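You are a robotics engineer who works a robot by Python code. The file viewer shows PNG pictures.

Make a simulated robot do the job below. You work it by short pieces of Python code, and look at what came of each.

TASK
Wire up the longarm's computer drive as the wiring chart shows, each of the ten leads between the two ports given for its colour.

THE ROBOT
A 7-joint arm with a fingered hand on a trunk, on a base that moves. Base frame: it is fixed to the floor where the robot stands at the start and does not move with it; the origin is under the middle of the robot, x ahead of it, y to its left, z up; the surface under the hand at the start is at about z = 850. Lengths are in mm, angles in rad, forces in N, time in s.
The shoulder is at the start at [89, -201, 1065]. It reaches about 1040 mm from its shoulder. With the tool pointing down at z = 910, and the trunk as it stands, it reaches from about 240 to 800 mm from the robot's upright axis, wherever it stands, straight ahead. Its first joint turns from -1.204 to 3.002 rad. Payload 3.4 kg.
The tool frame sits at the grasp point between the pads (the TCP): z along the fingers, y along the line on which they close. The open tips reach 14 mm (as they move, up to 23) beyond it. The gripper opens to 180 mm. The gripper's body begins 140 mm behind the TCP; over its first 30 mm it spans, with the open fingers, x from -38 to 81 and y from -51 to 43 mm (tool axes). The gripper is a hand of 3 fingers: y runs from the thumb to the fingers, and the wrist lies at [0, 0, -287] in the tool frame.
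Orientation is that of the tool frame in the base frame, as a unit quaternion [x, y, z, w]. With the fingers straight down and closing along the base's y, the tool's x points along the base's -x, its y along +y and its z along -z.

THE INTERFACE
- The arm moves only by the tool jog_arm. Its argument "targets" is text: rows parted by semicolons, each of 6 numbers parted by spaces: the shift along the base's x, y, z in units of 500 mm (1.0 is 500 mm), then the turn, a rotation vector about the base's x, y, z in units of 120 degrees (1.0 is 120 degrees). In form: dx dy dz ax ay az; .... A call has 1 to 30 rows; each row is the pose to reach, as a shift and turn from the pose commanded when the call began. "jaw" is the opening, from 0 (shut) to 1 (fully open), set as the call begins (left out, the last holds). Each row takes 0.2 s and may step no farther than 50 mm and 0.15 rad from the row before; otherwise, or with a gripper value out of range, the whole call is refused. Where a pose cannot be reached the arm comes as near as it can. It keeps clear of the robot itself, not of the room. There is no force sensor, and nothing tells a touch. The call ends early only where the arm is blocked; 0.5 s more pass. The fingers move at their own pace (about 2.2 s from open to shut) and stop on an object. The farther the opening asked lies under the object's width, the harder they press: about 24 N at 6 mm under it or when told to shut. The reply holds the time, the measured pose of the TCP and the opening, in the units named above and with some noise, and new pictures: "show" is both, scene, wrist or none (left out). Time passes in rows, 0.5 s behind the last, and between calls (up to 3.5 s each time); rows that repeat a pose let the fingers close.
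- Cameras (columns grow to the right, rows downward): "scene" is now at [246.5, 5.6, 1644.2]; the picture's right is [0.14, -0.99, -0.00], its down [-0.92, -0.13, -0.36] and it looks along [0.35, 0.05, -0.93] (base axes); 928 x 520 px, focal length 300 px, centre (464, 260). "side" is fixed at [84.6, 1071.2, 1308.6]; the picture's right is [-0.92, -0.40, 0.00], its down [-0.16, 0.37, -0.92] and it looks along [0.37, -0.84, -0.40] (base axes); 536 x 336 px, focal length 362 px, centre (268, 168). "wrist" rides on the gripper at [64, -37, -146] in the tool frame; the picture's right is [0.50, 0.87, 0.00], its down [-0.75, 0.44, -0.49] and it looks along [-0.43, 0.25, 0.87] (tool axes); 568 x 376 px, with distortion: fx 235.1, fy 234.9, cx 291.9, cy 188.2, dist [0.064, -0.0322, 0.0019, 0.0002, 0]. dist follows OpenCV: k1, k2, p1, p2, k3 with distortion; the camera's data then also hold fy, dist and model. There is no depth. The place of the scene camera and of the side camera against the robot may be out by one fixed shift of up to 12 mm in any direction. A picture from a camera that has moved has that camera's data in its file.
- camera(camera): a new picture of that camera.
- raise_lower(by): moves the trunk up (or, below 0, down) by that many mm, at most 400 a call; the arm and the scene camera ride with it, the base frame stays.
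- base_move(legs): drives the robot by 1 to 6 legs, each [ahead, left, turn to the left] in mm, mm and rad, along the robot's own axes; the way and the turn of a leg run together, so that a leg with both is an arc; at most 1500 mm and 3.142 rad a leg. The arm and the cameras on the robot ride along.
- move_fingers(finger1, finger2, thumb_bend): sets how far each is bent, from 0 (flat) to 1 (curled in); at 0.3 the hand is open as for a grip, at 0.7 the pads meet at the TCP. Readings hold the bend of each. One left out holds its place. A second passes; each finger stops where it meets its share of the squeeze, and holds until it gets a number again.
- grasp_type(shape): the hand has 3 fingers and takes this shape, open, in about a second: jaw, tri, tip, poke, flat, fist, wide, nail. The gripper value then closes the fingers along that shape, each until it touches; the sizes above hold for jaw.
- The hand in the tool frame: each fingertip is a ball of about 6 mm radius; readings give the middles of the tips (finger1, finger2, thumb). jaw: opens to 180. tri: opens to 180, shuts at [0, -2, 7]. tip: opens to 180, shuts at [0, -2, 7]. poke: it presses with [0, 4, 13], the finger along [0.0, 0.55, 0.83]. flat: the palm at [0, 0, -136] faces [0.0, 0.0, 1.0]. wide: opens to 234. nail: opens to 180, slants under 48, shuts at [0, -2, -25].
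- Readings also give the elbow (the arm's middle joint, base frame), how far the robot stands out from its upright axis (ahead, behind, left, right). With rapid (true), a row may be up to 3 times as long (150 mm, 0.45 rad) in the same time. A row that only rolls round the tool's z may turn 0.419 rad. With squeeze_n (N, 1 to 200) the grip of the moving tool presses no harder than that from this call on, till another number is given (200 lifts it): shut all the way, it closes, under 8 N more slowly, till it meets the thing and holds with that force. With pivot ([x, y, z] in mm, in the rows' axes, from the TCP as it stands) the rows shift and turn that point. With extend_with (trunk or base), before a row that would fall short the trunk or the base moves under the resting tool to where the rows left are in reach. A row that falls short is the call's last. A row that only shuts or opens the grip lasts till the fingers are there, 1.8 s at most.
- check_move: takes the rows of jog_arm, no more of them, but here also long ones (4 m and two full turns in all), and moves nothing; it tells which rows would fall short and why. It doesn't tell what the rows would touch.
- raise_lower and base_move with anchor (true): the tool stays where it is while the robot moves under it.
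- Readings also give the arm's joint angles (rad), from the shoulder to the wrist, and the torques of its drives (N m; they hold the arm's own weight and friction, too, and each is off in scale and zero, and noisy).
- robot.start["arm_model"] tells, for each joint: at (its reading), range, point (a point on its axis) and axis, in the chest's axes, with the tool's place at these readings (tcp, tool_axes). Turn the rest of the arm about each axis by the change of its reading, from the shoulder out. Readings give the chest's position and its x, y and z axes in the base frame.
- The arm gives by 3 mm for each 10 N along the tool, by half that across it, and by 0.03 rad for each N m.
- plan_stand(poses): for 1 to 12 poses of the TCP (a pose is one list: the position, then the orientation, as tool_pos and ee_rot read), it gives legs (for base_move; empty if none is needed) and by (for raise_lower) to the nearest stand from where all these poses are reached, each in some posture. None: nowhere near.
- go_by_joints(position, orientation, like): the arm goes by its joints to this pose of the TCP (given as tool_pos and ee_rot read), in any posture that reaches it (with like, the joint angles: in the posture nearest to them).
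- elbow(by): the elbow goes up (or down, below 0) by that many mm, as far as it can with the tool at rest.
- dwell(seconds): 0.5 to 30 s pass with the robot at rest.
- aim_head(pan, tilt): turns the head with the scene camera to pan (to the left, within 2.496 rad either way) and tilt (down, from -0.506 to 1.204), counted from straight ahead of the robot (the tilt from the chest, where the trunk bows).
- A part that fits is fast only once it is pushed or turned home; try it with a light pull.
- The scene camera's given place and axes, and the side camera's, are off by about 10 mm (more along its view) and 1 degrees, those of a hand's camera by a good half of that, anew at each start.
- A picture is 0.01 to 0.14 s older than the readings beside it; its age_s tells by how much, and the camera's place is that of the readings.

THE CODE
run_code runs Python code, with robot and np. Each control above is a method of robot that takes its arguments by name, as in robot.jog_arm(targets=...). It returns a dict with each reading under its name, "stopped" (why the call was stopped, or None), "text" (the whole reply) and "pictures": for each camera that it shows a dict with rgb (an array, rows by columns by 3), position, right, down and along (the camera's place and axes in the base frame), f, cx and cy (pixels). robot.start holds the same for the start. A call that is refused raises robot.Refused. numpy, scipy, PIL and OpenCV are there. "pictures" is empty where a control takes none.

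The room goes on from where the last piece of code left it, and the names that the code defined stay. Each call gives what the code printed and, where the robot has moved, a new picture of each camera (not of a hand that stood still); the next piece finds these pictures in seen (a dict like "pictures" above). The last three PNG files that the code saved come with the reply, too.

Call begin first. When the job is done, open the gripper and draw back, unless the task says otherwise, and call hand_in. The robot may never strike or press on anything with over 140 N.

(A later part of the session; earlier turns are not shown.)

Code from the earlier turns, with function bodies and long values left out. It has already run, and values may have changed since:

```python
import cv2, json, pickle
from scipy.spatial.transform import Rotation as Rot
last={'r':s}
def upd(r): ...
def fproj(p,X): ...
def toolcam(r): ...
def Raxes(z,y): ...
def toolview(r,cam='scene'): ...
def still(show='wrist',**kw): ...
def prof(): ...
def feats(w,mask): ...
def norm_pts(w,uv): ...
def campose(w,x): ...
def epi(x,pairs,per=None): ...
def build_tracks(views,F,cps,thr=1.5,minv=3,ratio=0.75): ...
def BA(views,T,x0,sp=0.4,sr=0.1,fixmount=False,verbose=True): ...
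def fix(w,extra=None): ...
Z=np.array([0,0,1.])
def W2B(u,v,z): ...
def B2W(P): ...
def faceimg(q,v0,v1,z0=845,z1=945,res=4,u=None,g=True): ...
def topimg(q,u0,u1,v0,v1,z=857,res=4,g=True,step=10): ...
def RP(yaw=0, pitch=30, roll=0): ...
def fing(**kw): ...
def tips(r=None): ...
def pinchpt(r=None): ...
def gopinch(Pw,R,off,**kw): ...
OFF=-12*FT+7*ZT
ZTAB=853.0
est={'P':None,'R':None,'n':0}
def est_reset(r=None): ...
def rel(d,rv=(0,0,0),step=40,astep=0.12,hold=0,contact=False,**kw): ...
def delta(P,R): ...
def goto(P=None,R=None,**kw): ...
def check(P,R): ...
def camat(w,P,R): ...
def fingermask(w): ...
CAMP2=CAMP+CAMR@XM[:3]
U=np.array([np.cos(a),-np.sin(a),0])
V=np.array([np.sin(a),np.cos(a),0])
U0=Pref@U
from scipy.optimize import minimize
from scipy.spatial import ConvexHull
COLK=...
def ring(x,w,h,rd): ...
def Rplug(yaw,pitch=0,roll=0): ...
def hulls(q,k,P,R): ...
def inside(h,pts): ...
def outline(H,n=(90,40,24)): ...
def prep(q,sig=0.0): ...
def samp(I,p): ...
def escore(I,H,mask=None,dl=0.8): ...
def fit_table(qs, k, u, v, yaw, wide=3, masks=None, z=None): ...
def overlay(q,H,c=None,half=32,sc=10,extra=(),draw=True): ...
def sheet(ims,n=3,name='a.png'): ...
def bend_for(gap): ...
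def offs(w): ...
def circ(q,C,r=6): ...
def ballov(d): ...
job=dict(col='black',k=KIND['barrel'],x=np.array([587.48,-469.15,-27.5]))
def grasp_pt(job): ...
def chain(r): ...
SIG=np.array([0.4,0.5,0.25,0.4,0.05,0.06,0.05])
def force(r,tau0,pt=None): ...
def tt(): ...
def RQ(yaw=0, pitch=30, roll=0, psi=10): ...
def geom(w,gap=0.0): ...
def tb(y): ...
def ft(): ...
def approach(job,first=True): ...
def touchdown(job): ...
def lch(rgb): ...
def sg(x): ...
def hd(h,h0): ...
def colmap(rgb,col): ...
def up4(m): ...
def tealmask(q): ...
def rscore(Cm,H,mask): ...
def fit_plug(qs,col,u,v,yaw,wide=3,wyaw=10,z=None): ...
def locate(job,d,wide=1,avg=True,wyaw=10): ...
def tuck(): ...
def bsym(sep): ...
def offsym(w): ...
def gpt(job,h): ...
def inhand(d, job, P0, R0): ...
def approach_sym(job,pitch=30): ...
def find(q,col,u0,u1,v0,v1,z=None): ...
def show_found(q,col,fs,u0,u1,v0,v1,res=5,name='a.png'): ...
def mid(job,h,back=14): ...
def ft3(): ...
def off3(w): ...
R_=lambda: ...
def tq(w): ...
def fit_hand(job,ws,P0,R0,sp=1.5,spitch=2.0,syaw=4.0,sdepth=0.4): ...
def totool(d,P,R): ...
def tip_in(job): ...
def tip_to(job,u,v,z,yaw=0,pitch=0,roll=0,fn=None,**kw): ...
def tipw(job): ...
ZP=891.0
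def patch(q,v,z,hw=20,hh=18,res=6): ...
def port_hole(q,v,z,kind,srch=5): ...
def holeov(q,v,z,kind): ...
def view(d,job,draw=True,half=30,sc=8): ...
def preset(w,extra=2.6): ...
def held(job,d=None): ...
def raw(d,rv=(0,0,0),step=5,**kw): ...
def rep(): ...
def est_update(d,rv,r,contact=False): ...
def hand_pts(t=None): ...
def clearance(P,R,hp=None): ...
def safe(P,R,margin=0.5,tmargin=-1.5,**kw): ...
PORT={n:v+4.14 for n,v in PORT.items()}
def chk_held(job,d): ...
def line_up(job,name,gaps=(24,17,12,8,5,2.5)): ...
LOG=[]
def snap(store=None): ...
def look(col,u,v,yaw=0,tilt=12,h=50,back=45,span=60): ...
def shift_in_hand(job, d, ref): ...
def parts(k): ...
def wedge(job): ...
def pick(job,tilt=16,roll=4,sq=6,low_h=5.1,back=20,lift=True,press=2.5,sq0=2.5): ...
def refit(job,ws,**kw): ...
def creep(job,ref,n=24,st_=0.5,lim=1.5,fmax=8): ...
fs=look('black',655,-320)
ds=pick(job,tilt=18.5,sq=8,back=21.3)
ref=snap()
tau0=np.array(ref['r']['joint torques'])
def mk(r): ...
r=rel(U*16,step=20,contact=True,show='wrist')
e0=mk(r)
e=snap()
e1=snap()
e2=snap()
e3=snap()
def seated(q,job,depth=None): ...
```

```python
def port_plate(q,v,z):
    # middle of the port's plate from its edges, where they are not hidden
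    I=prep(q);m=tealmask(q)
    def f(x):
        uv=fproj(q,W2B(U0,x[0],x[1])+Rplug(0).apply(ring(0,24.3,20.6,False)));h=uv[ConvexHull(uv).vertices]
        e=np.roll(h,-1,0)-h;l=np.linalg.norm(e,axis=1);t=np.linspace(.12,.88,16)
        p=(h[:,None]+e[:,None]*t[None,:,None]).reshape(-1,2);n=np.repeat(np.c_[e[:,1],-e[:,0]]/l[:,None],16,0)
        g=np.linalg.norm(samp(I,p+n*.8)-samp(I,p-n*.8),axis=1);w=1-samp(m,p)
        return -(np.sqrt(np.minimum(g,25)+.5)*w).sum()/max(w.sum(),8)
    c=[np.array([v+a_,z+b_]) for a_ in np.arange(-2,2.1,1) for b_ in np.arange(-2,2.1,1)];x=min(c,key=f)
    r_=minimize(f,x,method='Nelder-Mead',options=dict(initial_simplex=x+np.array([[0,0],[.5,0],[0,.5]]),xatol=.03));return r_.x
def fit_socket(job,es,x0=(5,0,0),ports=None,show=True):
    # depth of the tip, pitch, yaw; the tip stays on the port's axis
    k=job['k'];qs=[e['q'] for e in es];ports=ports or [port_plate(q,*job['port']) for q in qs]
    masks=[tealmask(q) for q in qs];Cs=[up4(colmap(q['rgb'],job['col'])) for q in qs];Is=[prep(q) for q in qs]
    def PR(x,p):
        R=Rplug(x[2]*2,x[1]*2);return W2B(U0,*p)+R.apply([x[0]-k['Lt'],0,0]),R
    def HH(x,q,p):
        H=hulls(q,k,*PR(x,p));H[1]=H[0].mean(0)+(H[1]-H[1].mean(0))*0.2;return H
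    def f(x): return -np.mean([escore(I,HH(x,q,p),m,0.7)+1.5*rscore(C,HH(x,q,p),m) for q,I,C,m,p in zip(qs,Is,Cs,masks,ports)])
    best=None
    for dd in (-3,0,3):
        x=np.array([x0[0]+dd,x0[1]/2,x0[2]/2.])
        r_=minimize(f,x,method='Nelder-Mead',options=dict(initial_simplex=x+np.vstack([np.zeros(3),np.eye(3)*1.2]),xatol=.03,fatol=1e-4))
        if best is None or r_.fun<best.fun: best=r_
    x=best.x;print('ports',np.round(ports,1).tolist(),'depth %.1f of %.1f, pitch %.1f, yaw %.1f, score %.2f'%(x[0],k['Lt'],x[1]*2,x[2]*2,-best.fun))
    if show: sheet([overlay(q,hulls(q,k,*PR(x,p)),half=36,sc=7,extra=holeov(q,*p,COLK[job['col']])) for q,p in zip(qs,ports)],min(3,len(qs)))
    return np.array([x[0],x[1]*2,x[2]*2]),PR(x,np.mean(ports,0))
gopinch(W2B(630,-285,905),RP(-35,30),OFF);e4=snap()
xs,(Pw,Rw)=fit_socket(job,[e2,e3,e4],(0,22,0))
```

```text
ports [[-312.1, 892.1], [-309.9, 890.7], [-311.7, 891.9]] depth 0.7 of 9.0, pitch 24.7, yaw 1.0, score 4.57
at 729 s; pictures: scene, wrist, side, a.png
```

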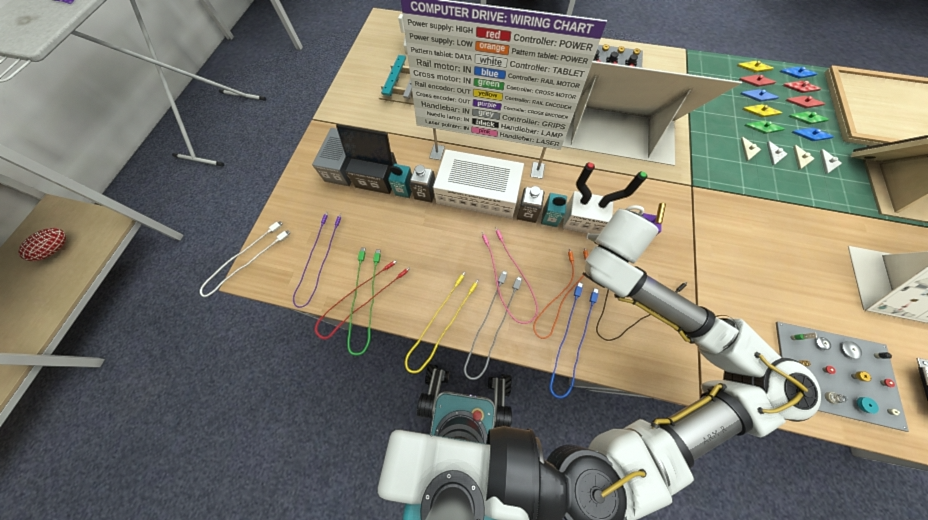

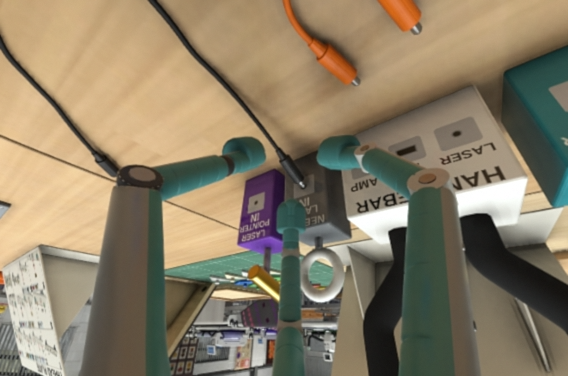

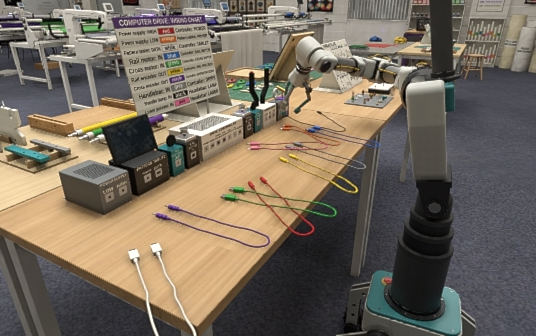

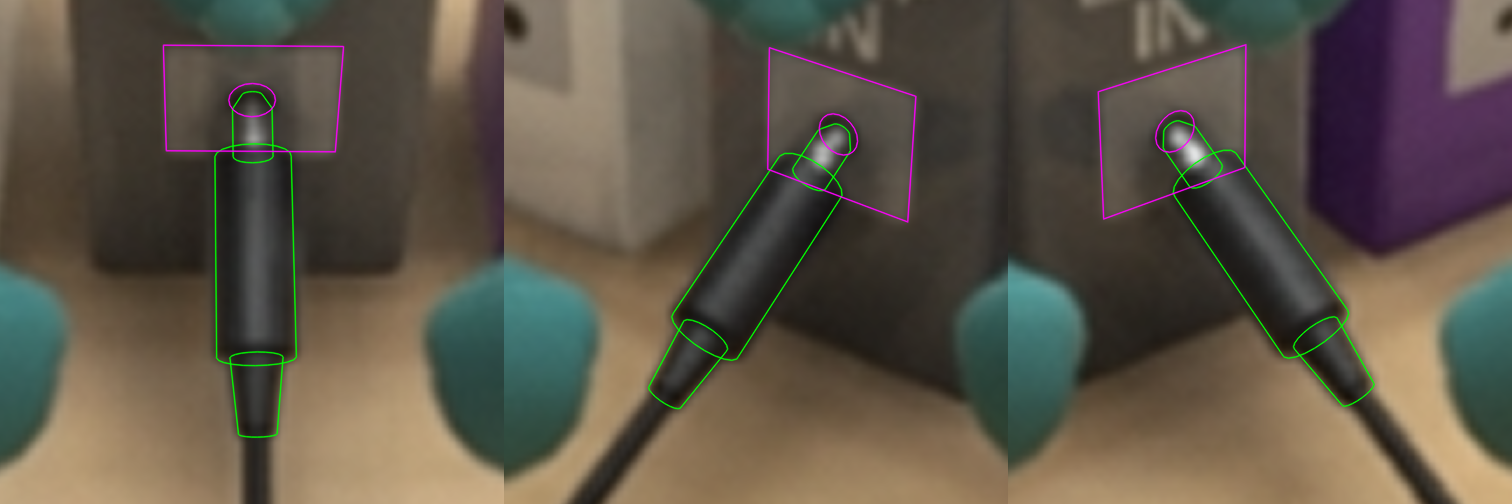

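```python
def Rrel(Rw,tilt,roll=0): return Rw*Rot.from_euler('x',roll,degrees=True)*Rot.from_euler('y',-tilt,degrees=True)*Rot.from_quat([0,1,0,0])
k=job['k'];off=off3(k['w']);Rt=Rrel(Rw,15)
G=Pw+Rw.apply([-20.5,0,-0.3]);up=Rt.apply([0,0,-1.])
gopinch(G+up*45,Rt,off);preset(k['w'],3.0)
gopinch(G+up*16,Rt,off,step=8);d=snap()
xs,(Pw,Rw2)=fit_socket(job,[d],xs,show=False)
G=Pw+Rw.apply([-20.5,0,-0.3])
gopinch(G,Rt,off,step=4);d0=snap()
job['Pin'],job['Rin']=totool(d0,Pw,Rw);refit(job,[d0['w']])
sheet([view(d,job,half=36),view(d0,job,half=36)],2)
```

```text
preset [[7.0, 5.3, 7.0], [-7.8, 4.7, 7.0], [0.0, -19.2, 7.1]]
ports [[-310.7, 891.2]] depth -1.1 of 9.0, pitch 25.0, yaw 0.5, score 3.13
hand fit: shift [ 0.51  0.82 -0.02] yaw,pitch [-1.1  -0.01] score 3.50 0.44
in hand [-20.26  -7.05  11.81] [-0.97 -0.02  0.26] tips on plug [[-27.8, 11.8, -2.4], [-13.5, 11.5, 1.4], [-20.5, -12.6, -0.7]]
at 737 s; pictures: scene, wrist, side, a.png
```

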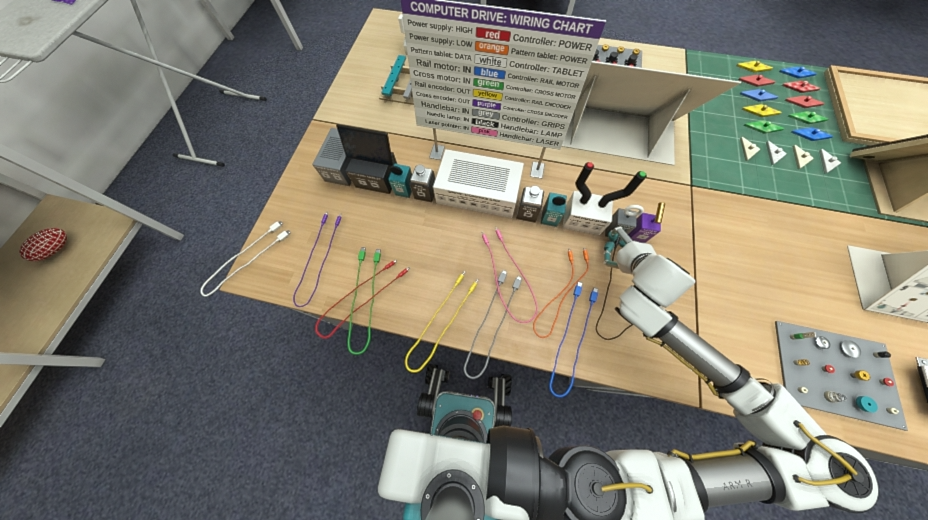

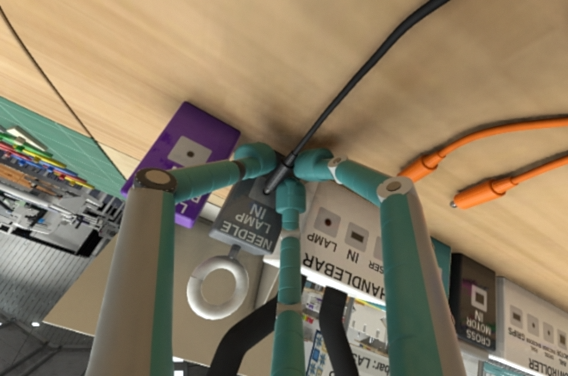

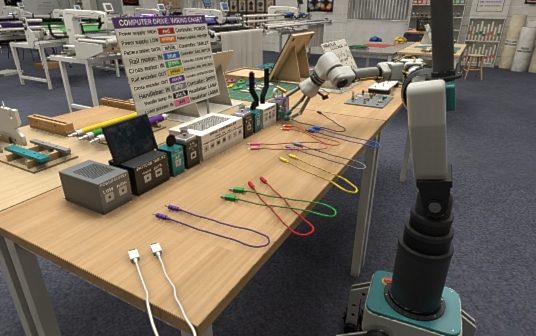

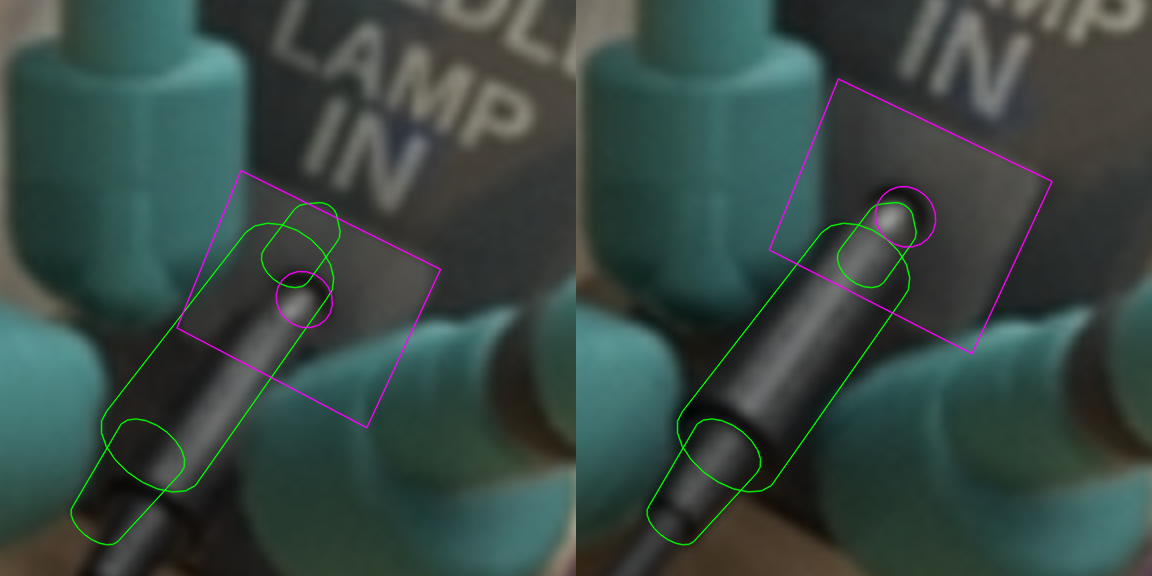

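```python
ax=Rw.apply([1,0,0]);rel(ax*2.0,step=2);job['Pin']=job['Pin']-job['Rin'].apply([2.0,0,0])
still('none',jaw=0,squeeze_n=6);upd(robot.dwell(seconds=0.5));d1=snap();print(ft3())
job['Pin']=job['Pin']+[0,0.8,0];refit(job,[d1['w']]);tau0=np.array(last['r']['joint torques'])
seq=[d1]
piv=W2B(U0+0.3,-311.2,891.2)
print('tip by hand',tipw(job))
def swing(piv,rv,n):
    for i in range(n):
        Rs=Rot.from_rotvec(rv/n);P=piv+Rs.apply(est['P']-piv)
        safe(P,Rs*est['R'],contact=True);e=snap();seq.append(e);sh=shift_in_hand(job,e,d1);print('shift',sh,'F',force(e['r'],tau0),ft3())
        if ft3()[2][1]>job['ty']+3: break
if job['ty']<-13: swing(piv,V*np.radians(24.5),5)
sheet([view(e,job) for e in seq],3)
```

```text
[[4.1, 4.0, 6.7], [-5.2, 3.0, 6.2], [-0.4, -17.5, 6.3]]
hand fit: shift [ 0.29 -0.54  0.1 ] yaw,pitch [-2.06  0.09] score 3.64 0.26
in hand [-17.79  -6.81  11.58] [-0.96 -0.06  0.26] tips on plug [[-23.0, 9.5, -0.9], [-14.1, 9.0, 2.0], [-17.5, -11.7, 0.6]]
tip by hand [ 687.73 -310.74  890.87]
shift [-0.01 -0.23  0.99] F [-1.22 -0.08  0.05] [[3.5, 3.5, 6.5], [-5.5, 3.8, 6.3], [-0.4, -17.5, 6.3]]
shift [-0.05 -0.39  0.97] F [ 1.  0. -2.] [[5.0, 3.2, 7.3], [-5.5, 3.8, 6.3], [-0.4, -17.5, 6.3]]
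shift [-0.76 -0.84  0.96] F [ 0.84 -0.2  -2.21] [[5.0, 3.2, 7.3], [-5.2, 2.3, 5.9], [-0.4, -17.5, 6.3]]
shift [-0.66 -1.11  0.93] F [ 2.78 -0.58 -4.98] [[4.2, 2.8, 7.0], [-5.0, 1.5, 6.2], [-0.4, -17.5, 6.3]]
shift [-0.55 -1.12  0.9 ] F [ 1.57 -0.53 -5.07] [[4.2, 2.8, 7.0], [-5.0, 1.5, 6.2], [-0.4, -17.5, 6.3]]
at 745 s; pictures: scene, wrist, side, a.png
```

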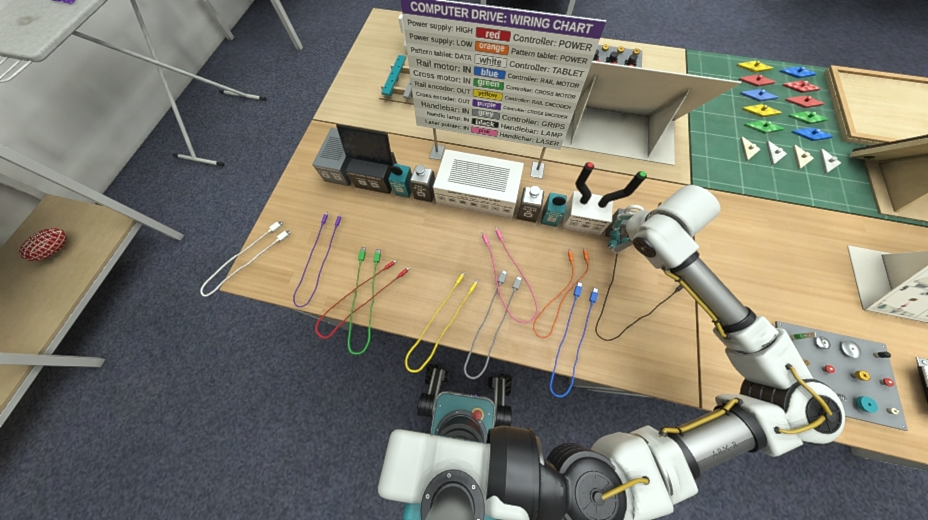

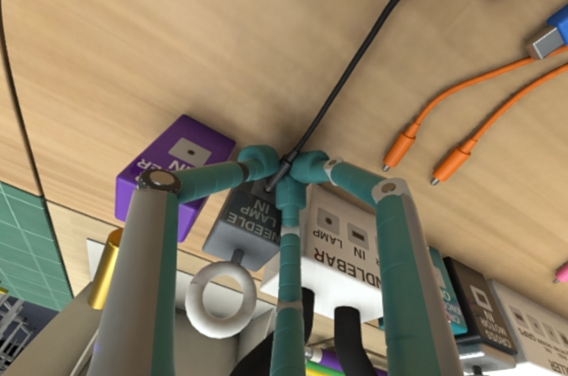

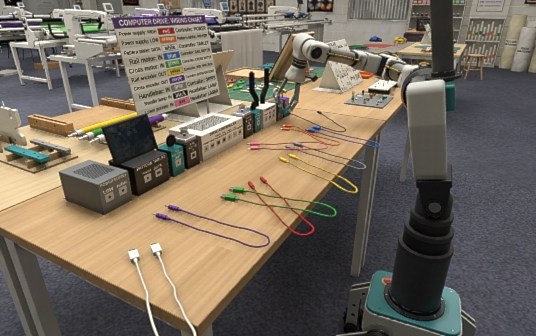

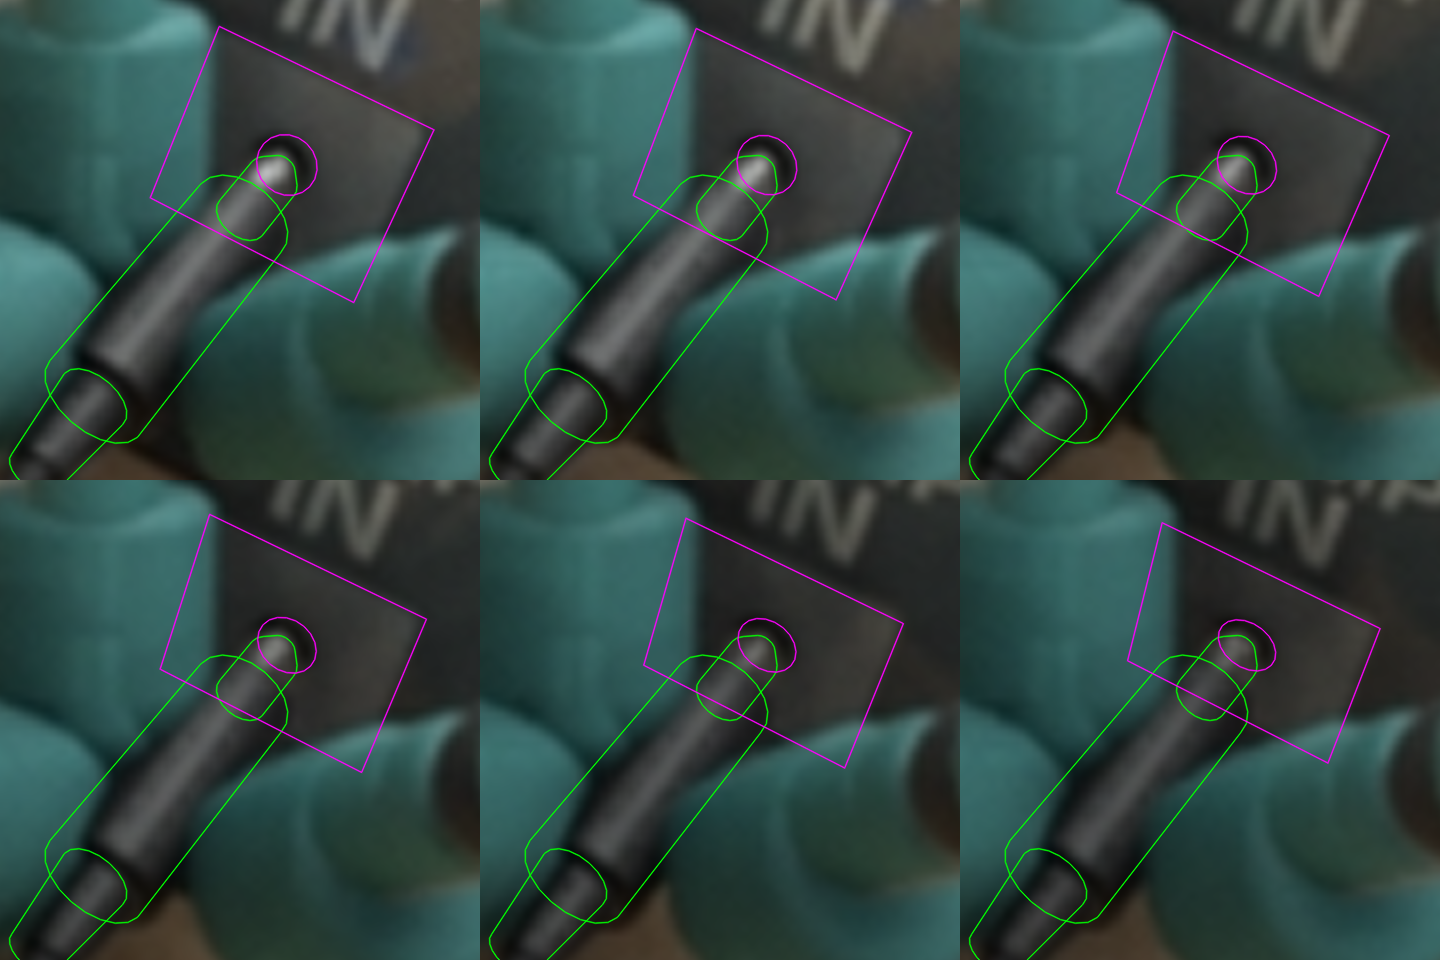

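```python
refit(job,[seq[-1]['w']]);ref=snap();print(tipw(job),clearance(est['P'],est['R']))
seq=creep(job,ref,n=16,lim=2.5)
sheet([view(e,job) for e in seq[-6:]],3)
```

```text
hand fit: shift [-0.82 -0.55  0.03] yaw,pitch [1.58 1.29] score 3.78 0.32
in hand [-17.81  -7.23  11.43] [-0.97 -0.03  0.24] tips on plug [[-22.7, 9.4, -0.9], [-13.9, 8.3, 2.1], [-17.8, -10.8, 0.9]]
[ 687.71 -310.91  891.82] (0.9950098791836126, 31.835784282443228)
0.6 745.9 shift [ 0.09 -0.05  1.  ] F [-1.07  0.4  -1.72] [[4.9, 3.3, 7.1], [-5.0, 1.5, 6.2], [-0.4, -17.5, 6.3]]
clearance -0.004990120816387389
at 746 s; pictures: scene, wrist, side, a.png
```

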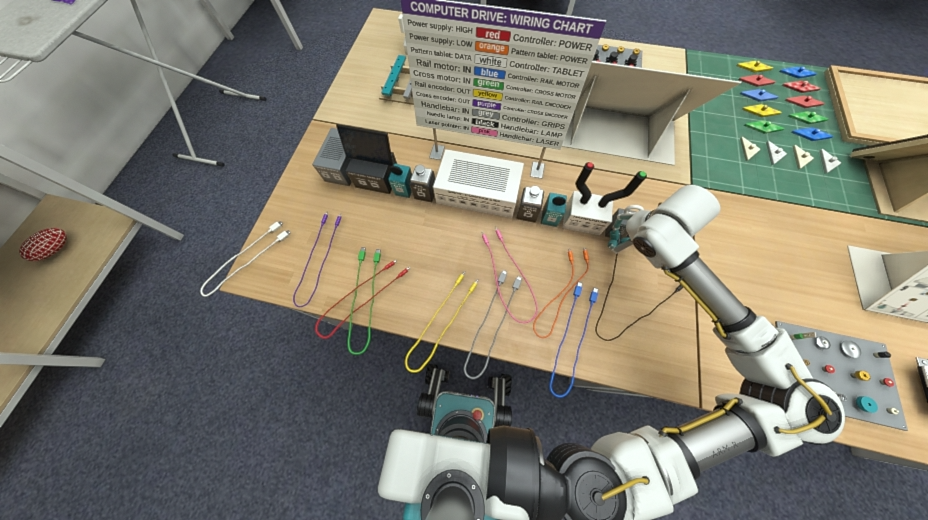

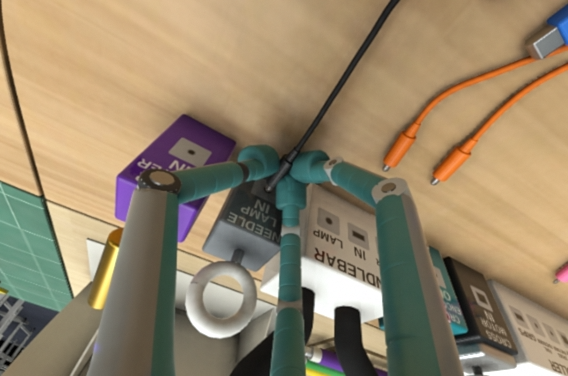

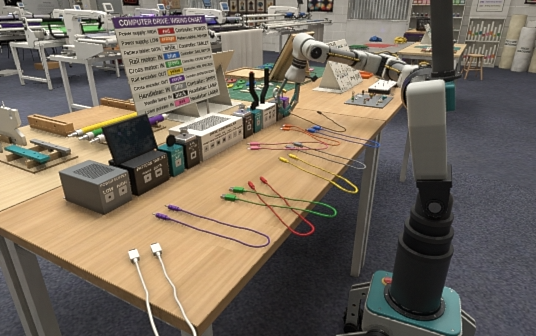

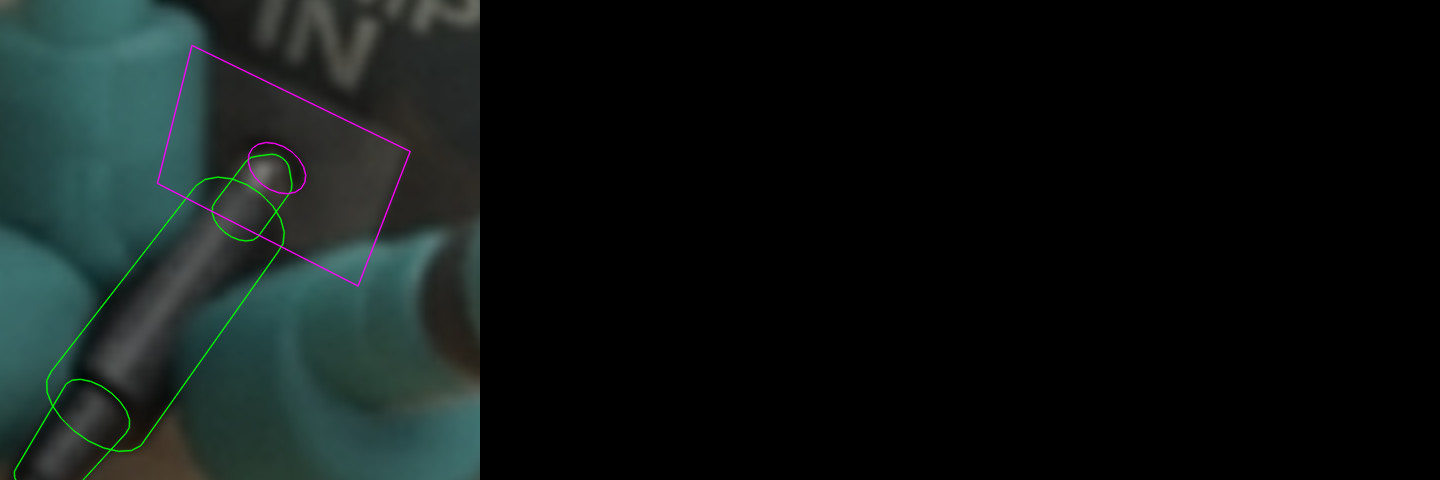

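```python
import inspect
e=snap()
hp=hand_pts();W=B2W(est['P']+est['R'].apply(hp[:,:3]))
for i in list(range(0,66,3))+list(range(66,71)): print(i,np.round(W[i]-[U0,0,0],1),hp[i,3])
print(tipw(job),ft3(),held(job,e))
from PIL import Image
Image.fromarray(e['q']['rgb']).resize((1136,752),Image.LANCZOS).save('w.png')
p=robot.camera(camera='scene')['pictures']['scene'];Image.fromarray(p['rgb']).resize((1392,780),Image.LANCZOS).save('s.png')
sheet([view(e,job,half=45,sc=8)],1)
```

```text
0 [ -32.8 -300.7  889.9] 5.3
3 [ -45.5 -295.9  902.3] 5.54
6 [ -58.3 -291.1  914.7] 5.779999999999999
9 [ -71.  -286.4  927.1] 6.02
12 [ -83.7 -281.6  939.5] 6.26
15 [ -96.4 -276.8  951.9] 6.5
18 [ -95.4 -281.9  980.3] 8.0
21 [ -93.8 -289.5 1022.8] 8.0
24 [ -20.4 -298.7  904.6] 5.46
27 [ -15.8 -293.3  921.6] 5.7
30 [ -11.2 -287.9  938.6] 5.9399999999999995
33 [  -6.6 -282.5  955.6] 6.18
36 [  -2.  -277.1  972.5] 6.42
39 [  -8.1 -277.9  990.1] 8.0
42 [ -31.  -286.  1025.9] 8.0
45 [ -28.9 -324.6  896.9] 5.38
48 [ -33.  -334.3  912. ] 5.62
51 [ -37.  -344.   927.1] 5.859999999999999
54 [ -41.1 -353.7  942.2] 6.1
57 [ -45.2 -363.3  957.4] 6.34
60 [ -47.9 -369.8  967.4] 8.0
63 [ -58.4 -351.  1004.9] 8.0
66 [ -69.3 -305.7 1042.7] 52.0
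67 [ -78.5 -306.1 1076.5] 52.0
68 [ -90.4 -306.6 1119.9] 75.0
69 [-105.3 -307.3 1174.9] 75.0
70 [-138.8 -346.8 1033.6] 28.0
[ 688.21 -310.91  891.82] [[4.9, 3.3, 7.1], [-5.0, 1.5, 6.2], [-0.4, -17.5, 6.3]] 0.3192523064209737
at 746 s; pictures: scene, wrist, side, w.png, s.png, a.png
```

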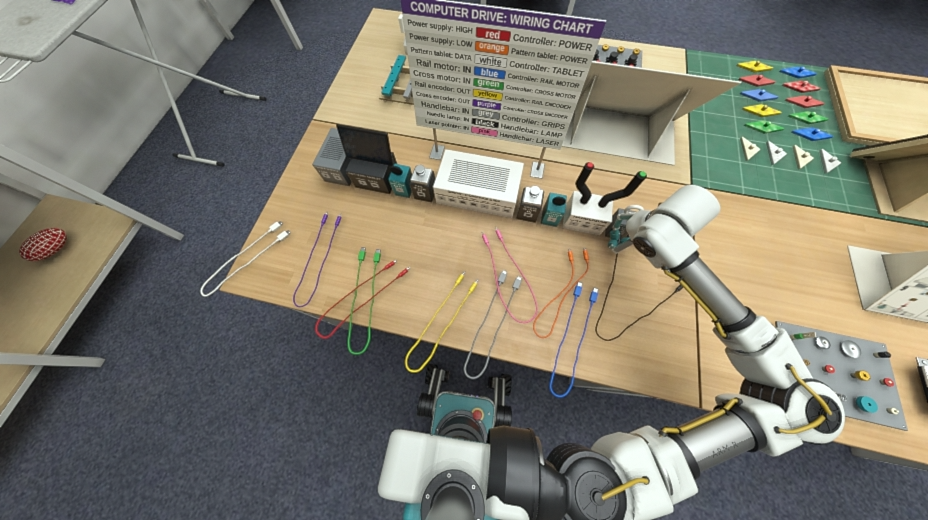

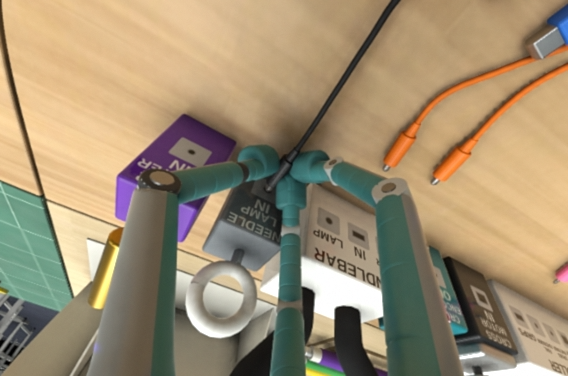

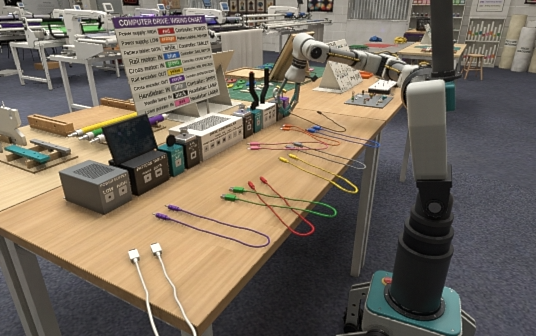

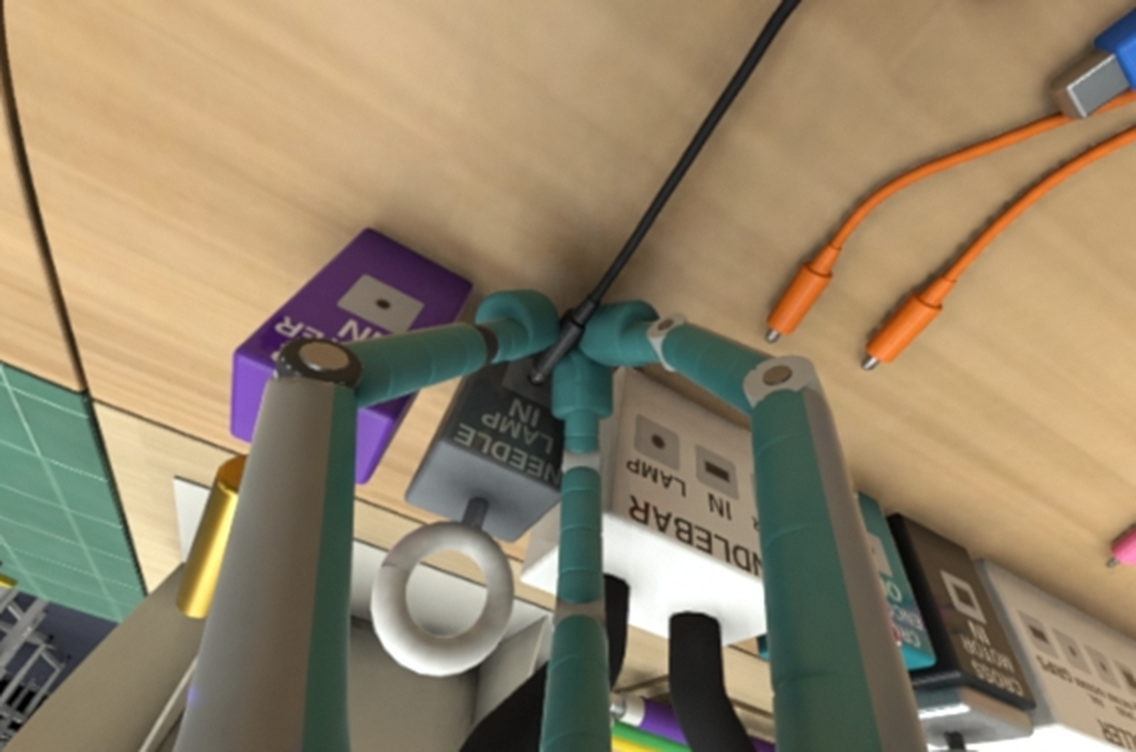

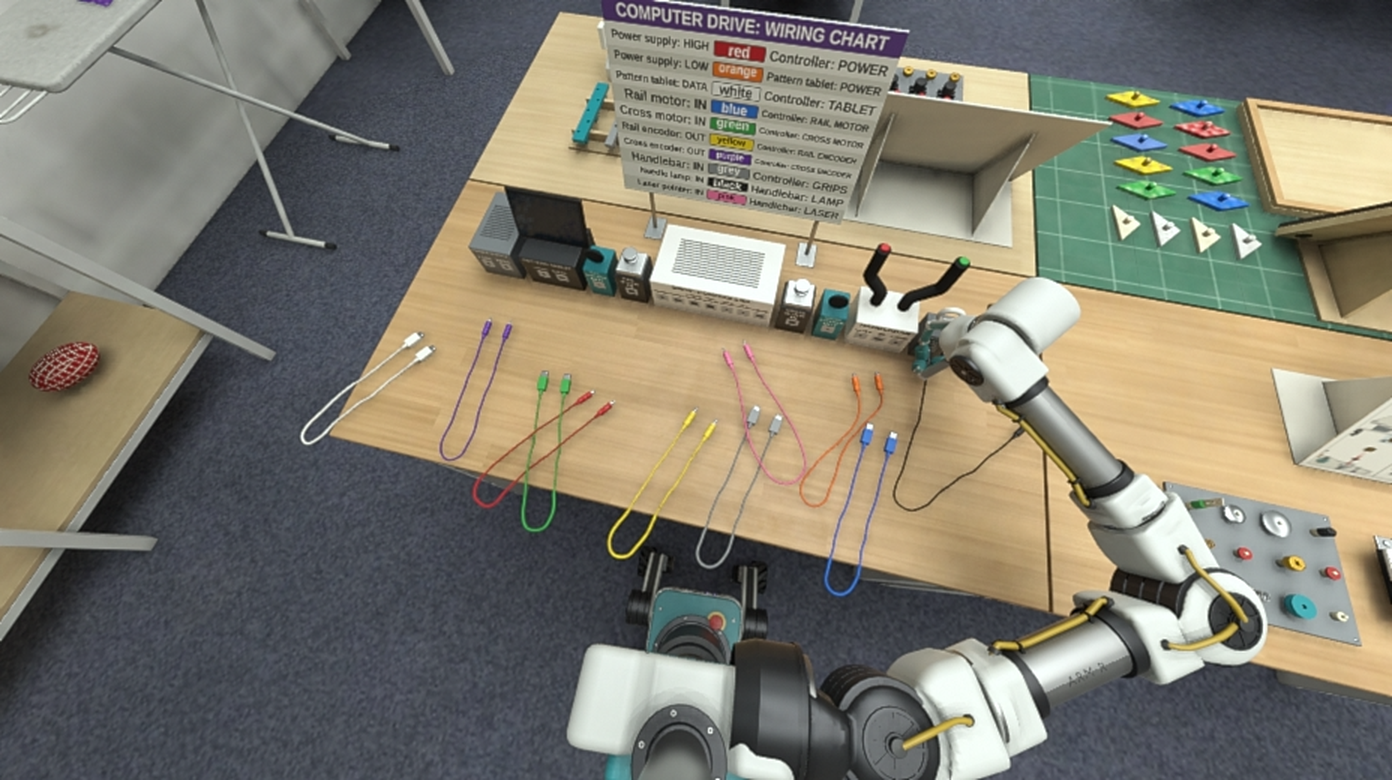

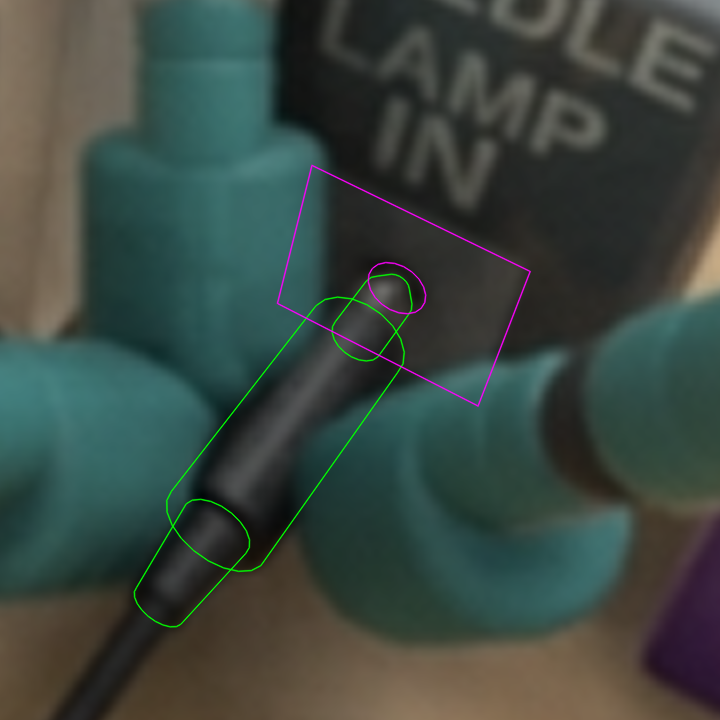

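```python
def clearance(P,R,hp=None):
    hp=hand_pts() if hp is None else hp
    W=B2W(P+R.apply(hp[:,:3]));rad=hp[:,3]
    def box(u0,z1): 
        du=np.maximum(u0-W[:,0],0);dz=np.maximum(W[:,2]-z1,0);return np.hypot(du,dz)-rad
    inrow=(W[:,1]>-470)&(W[:,1]<700)
    top=np.where((W[:,1]>-15)&(W[:,1]<235),940.5,937.)
    c=np.minimum(box(U0,top),box(U0+18,1015.))
    c=np.minimum(c,box(U0+25,1100.));c=np.minimum(c,box(U0+130,1400.))
    return float(np.where(inrow,c,99).min()),float((W[:,2]-rad-ZTAB).min())
print(clearance(est['P'],est['R']))
ref=snap();seq=creep(job,ref,n=8,st_=0.5)
sheet([view(x,job,half=40,sc=5) for x in [ref]+seq[-5:]],3)
```

```text
(5.394493309822549, 31.55893926489523)
0.1 747.2 shift [-0.02 -0.05  0.99] F [-0.18 -0.01  0.09] [[4.9, 3.3, 7.1], [-5.0, 1.5, 6.2], [-0.4, -17.5, 6.3]]
-0.4 747.8 shift [-0.02 -0.08  0.99] F [-1.24 -0.12  1.03] [[4.9, 3.3, 7.1], [-5.0, 1.5, 6.2], [-0.4, -17.5, 6.3]]
-0.9 748.4 shift [ 0.01 -0.35  0.99] F [-2.38 -0.   -0.35] [[4.9, 3.3, 7.1], [-3.2, 2.3, 5.7], [-0.4, -17.5, 6.3]]
-1.4 749.1 shift [-0.04 -0.53  0.99] F [-3.89 -0.22  1.43] [[4.9, 3.3, 7.1], [-3.2, 2.3, 5.7], [-0.4, -17.5, 6.3]]
-1.9 749.7 shift [-0.31 -0.78  0.99] F [-3.22  0.14  1.03] [[4.9, 1.8, 7.6], [-3.2, 1.5, 5.6], [-0.4, -17.5, 6.3]]
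-2.4 750.4 shift [-0.2  -1.17  0.98] F [-6.02  0.89  1.69] [[4.9, 1.8, 7.6], [-3.2, 1.5, 5.6], [-0.4, -17.5, 6.3]]
-2.9 751.0 shift [-0.35 -1.17  0.98] F [-5.58  1.18  1.86] [[4.9, 1.8, 7.6], [-3.2, 1.5, 5.6], [-0.4, -17.5, 6.3]]
-3.4 751.6 shift [-0.28 -1.48  0.97] F [-6.62  1.43  1.74] [[6.1, 1.8, 7.3], [-1.9, 1.4, 6.1], [-0.4, -17.5, 6.3]]
at 752 s; pictures: scene, wrist, side, a.png
```

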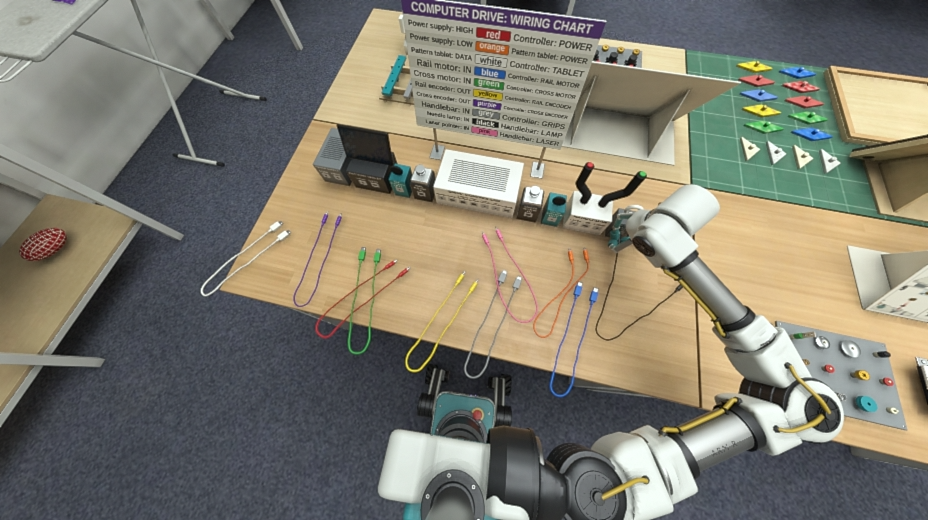

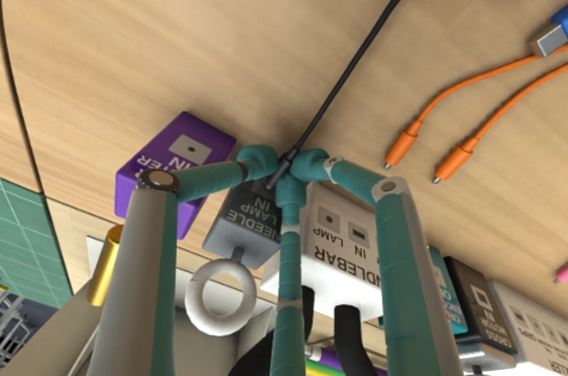

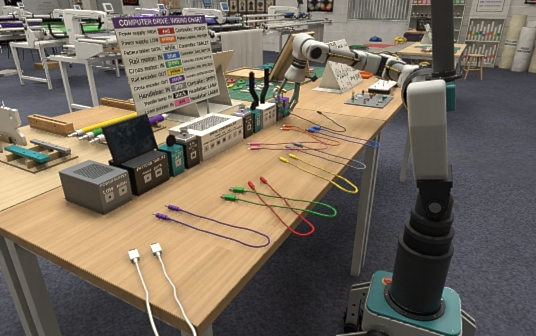

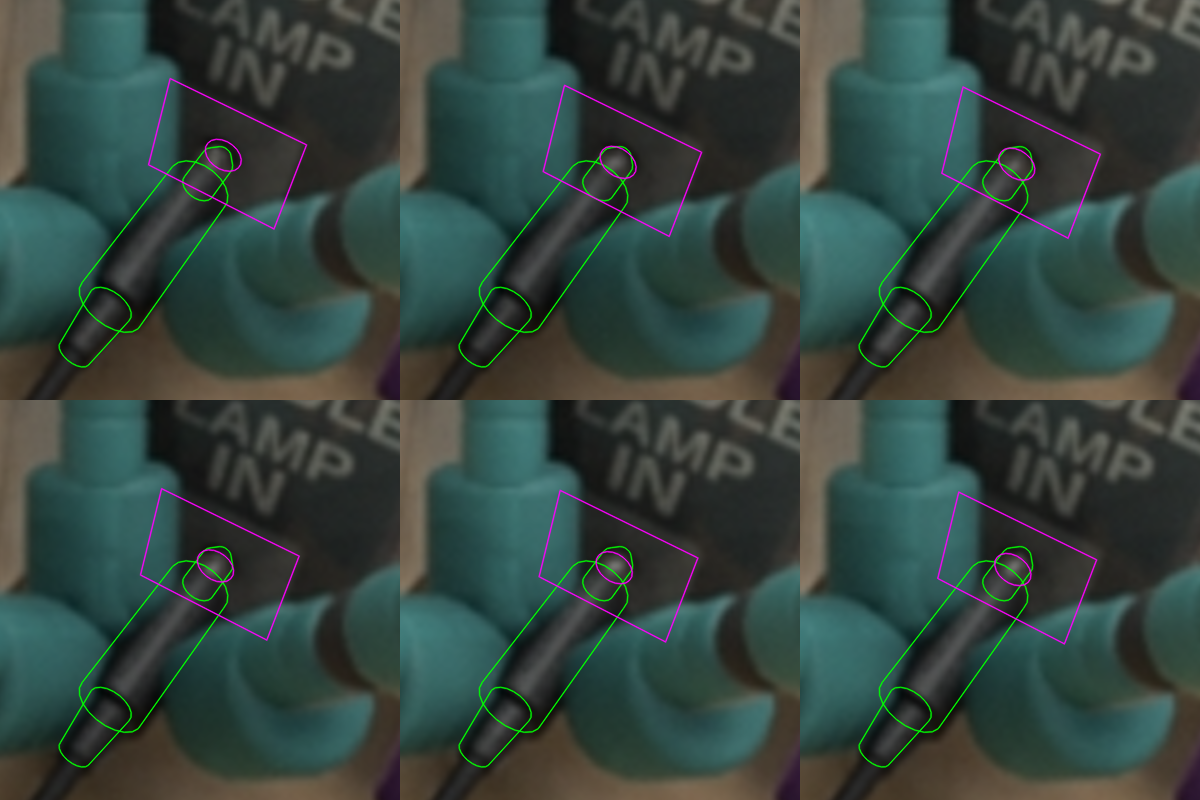

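```python
for x in [ref,seq[3],seq[-1]]:
    fit_socket(job,[x],x0=(1,0,0),show=False)
# full wrench at the tip
def wrench(r,tau0,pt):
    pts,ax,tcp=chain(r)
    J=np.hstack([np.cross(ax,(pt-pts)/1000),ax])
    dt=np.array(r['joint torques'])-tau0
    w=np.linalg.lstsq(-J/SIG[:,None],dt/SIG,rcond=None)[0]
    return B2W(w[:3]),B2W(w[3:])
tau0=np.array(ref['r']['joint torques']);print(SIG)
for x in seq: print(np.round(np.array(x['r']['joint torques'])-tau0,2),np.round(wrench(x['r'],tau0,W2B(U0,*job['port'])),2).tolist(),np.round(B2W(np.array(x['r']['tool_pos'])),1))
print(last['r']['text'])
def crop(q,c,half,sc):
    im=Image.fromarray(q['rgb']).crop((c[0]-half,c[1]-half,c[0]+half,c[1]+half)).resize((2*half*sc,2*half*sc),Image.BICUBIC).rotate(180)
    a=np.array(im).astype(float);a=255*(a/255)**0.6
    return Image.fromarray(a.astype(np.uint8))
A=crop(ref['q'],(284,175),32,10);B=crop(seq[-1]['q'],(284,175),32,10)
im=Image.new('RGB',(1280,640));im.paste(A,(0,0));im.paste(B,(640,0));im.save('a.png')
```

```text
ports [[-310.5, 891.6]] depth -0.1 of 9.0, pitch 3.5, yaw -0.7, score 3.65
ports [[-311.1, 892.7]] depth 0.4 of 9.0, pitch 3.0, yaw -0.6, score 3.65
ports [[-311.5, 893.4]] depth 0.7 of 9.0, pitch 1.8, yaw 0.5, score 3.81
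[0.4  0.5  0.25 0.4  0.05 0.06 0.05]
[ 0.11  0.39 -0.06 -0.01 -0.02  0.04 -0.03] [[0.66, 0.69, 0.33], [-0.2, 0.27, -0.11]] [ 658.3 -304.2  897.8]
[-0.65  0.65 -0.12  0.16 -0.1   0.22 -0.01] [[1.84, 1.11, 1.9], [-0.37, 1.02, -0.16]] [ 658.4 -304.1  897.7]
[ 0.87 -0.67  0.45 -0.48 -0.54  0.43  0.02] [[-3.36, -0.78, -0.62], [0.22, -0.32, 0.13]] [ 660.2 -303.8  899. ]
[-0.19  0.15  0.08 -0.41 -0.57  0.69  0.01] [[-1.47, 0.74, 2.12], [-0.3, 0.81, -0.09]] [ 660.5 -303.7  899. ]
[ 0.19 -0.34  0.03 -0.85 -0.55  0.49  0.03] [[-3.99, 0.07, 0.82], [0.0, -0.22, 0.06]] [ 660.5 -303.5  899. ]
[-0.09  0.66  0.34 -1.38 -1.17  0.8   0.05] [[-3.98, 2.14, 2.29], [-0.41, 0.7, -0.09]] [ 659.9 -303.5  898.9]
[ 0.1   0.45  0.01 -1.61 -1.11  0.64  0.08] [[-5.26, 1.74, 1.99], [-0.21, 0.16, 0.02]] [ 659.9 -303.4  898.9]
[ 0.33 -0.15  0.22 -1.94 -1.39  0.76  0.12] [[-7.71, 0.92, 1.49], [0.09, -0.29, 0.19]] [ 660.1 -303.3  898.9]
time: 751.6
tool_pos: [628.3, -364.6, 898.9]
ee_rot: [0.037, 0.99, -0.004, 0.136]
width: 11.1
shape: jaw
bend: [0.7, 0.71, 0.65]
fingertips: [[6.1, 1.8, 7.3], [-1.9, 1.4, 6.1], [-0.4, -17.5, 6.3]]
joint angles: [1.726, 1.197, -1.295, 2.039, 1.44, -1.618, -0.675]
joint torques: [17.89, 1.67, 9.41, -2.54, -3.38, 1.27, 0.14]
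elbow: [251.7, -547.2, 1087.8]
joints allow a turn about the tool's z of: [3.665, -2.269]
trunk travel left (down, up): [-196.0, 347.0]
robot x, y, heading: [2.1, -1.4, 0.002]
stands out: [667.0, 255.0, 237.0, 630.0]
chest position: [64.2, -4.8, 1087.3]
chest axes: [[0.9793, 0.001, -0.2023], [0.0, 1.0, 0.0048], [0.2023, -0.0047, 0.9793]]
head pan, tilt: [0.141, 1.201]
at 752 s; pictures: a.png
```

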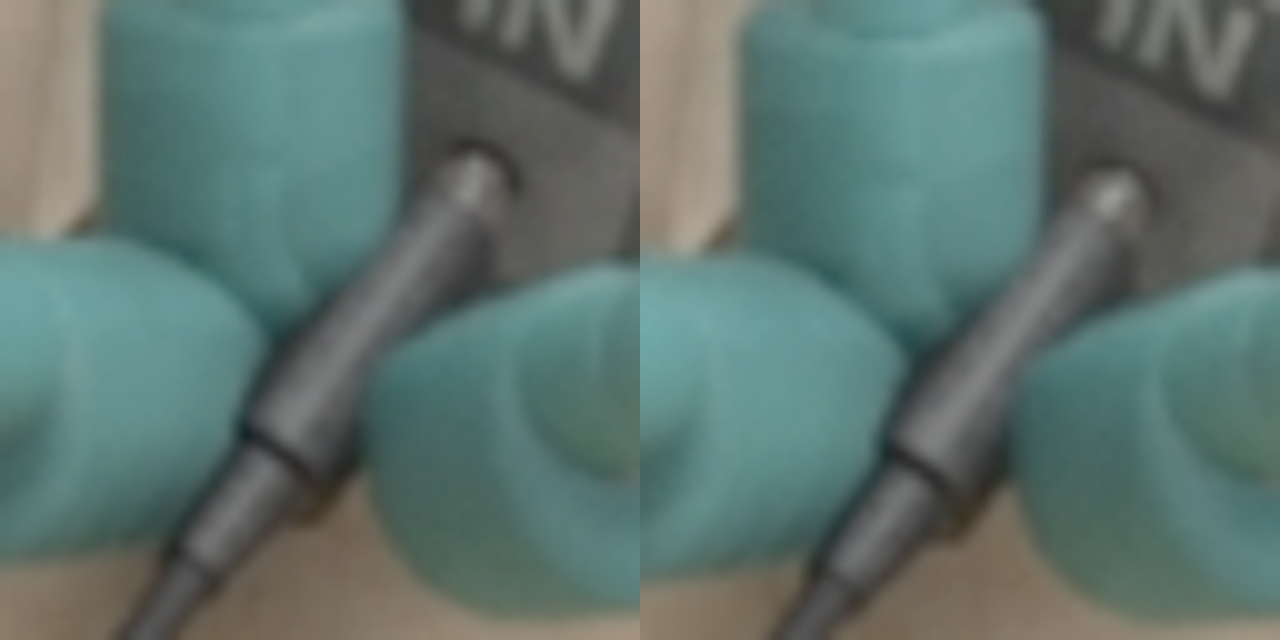

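```python
d=seq[-1];q=tq(d['w']);hp=hand_pts()
sc=3;im=cv2.resize(q['rgb'],None,fx=sc,fy=sc,interpolation=cv2.INTER_CUBIC)
for p in hp[:66:2]:
    uv=fproj(q,p[None,:3])[0];dist=(p[:3]-CAMP2)@q['along']
    if dist>20: cv2.circle(im,(int(uv[0]*sc+1),int(uv[1]*sc+1)),int(p[3]*235/dist*sc),(255,0,0),1,cv2.LINE_AA)
for z in (853,891,935,937):
    uv=fproj(d['q'],np.array([W2B(U0,v,z) for v in np.linspace(-420,-150,30)]));cv2.polylines(im,[np.int32(uv*sc+1)],False,(0,0,255),1,cv2.LINE_AA)
Image.fromarray(im[300:,250:1450]).save('a.png')
```

```text
at 752 s; pictures: a.png
```

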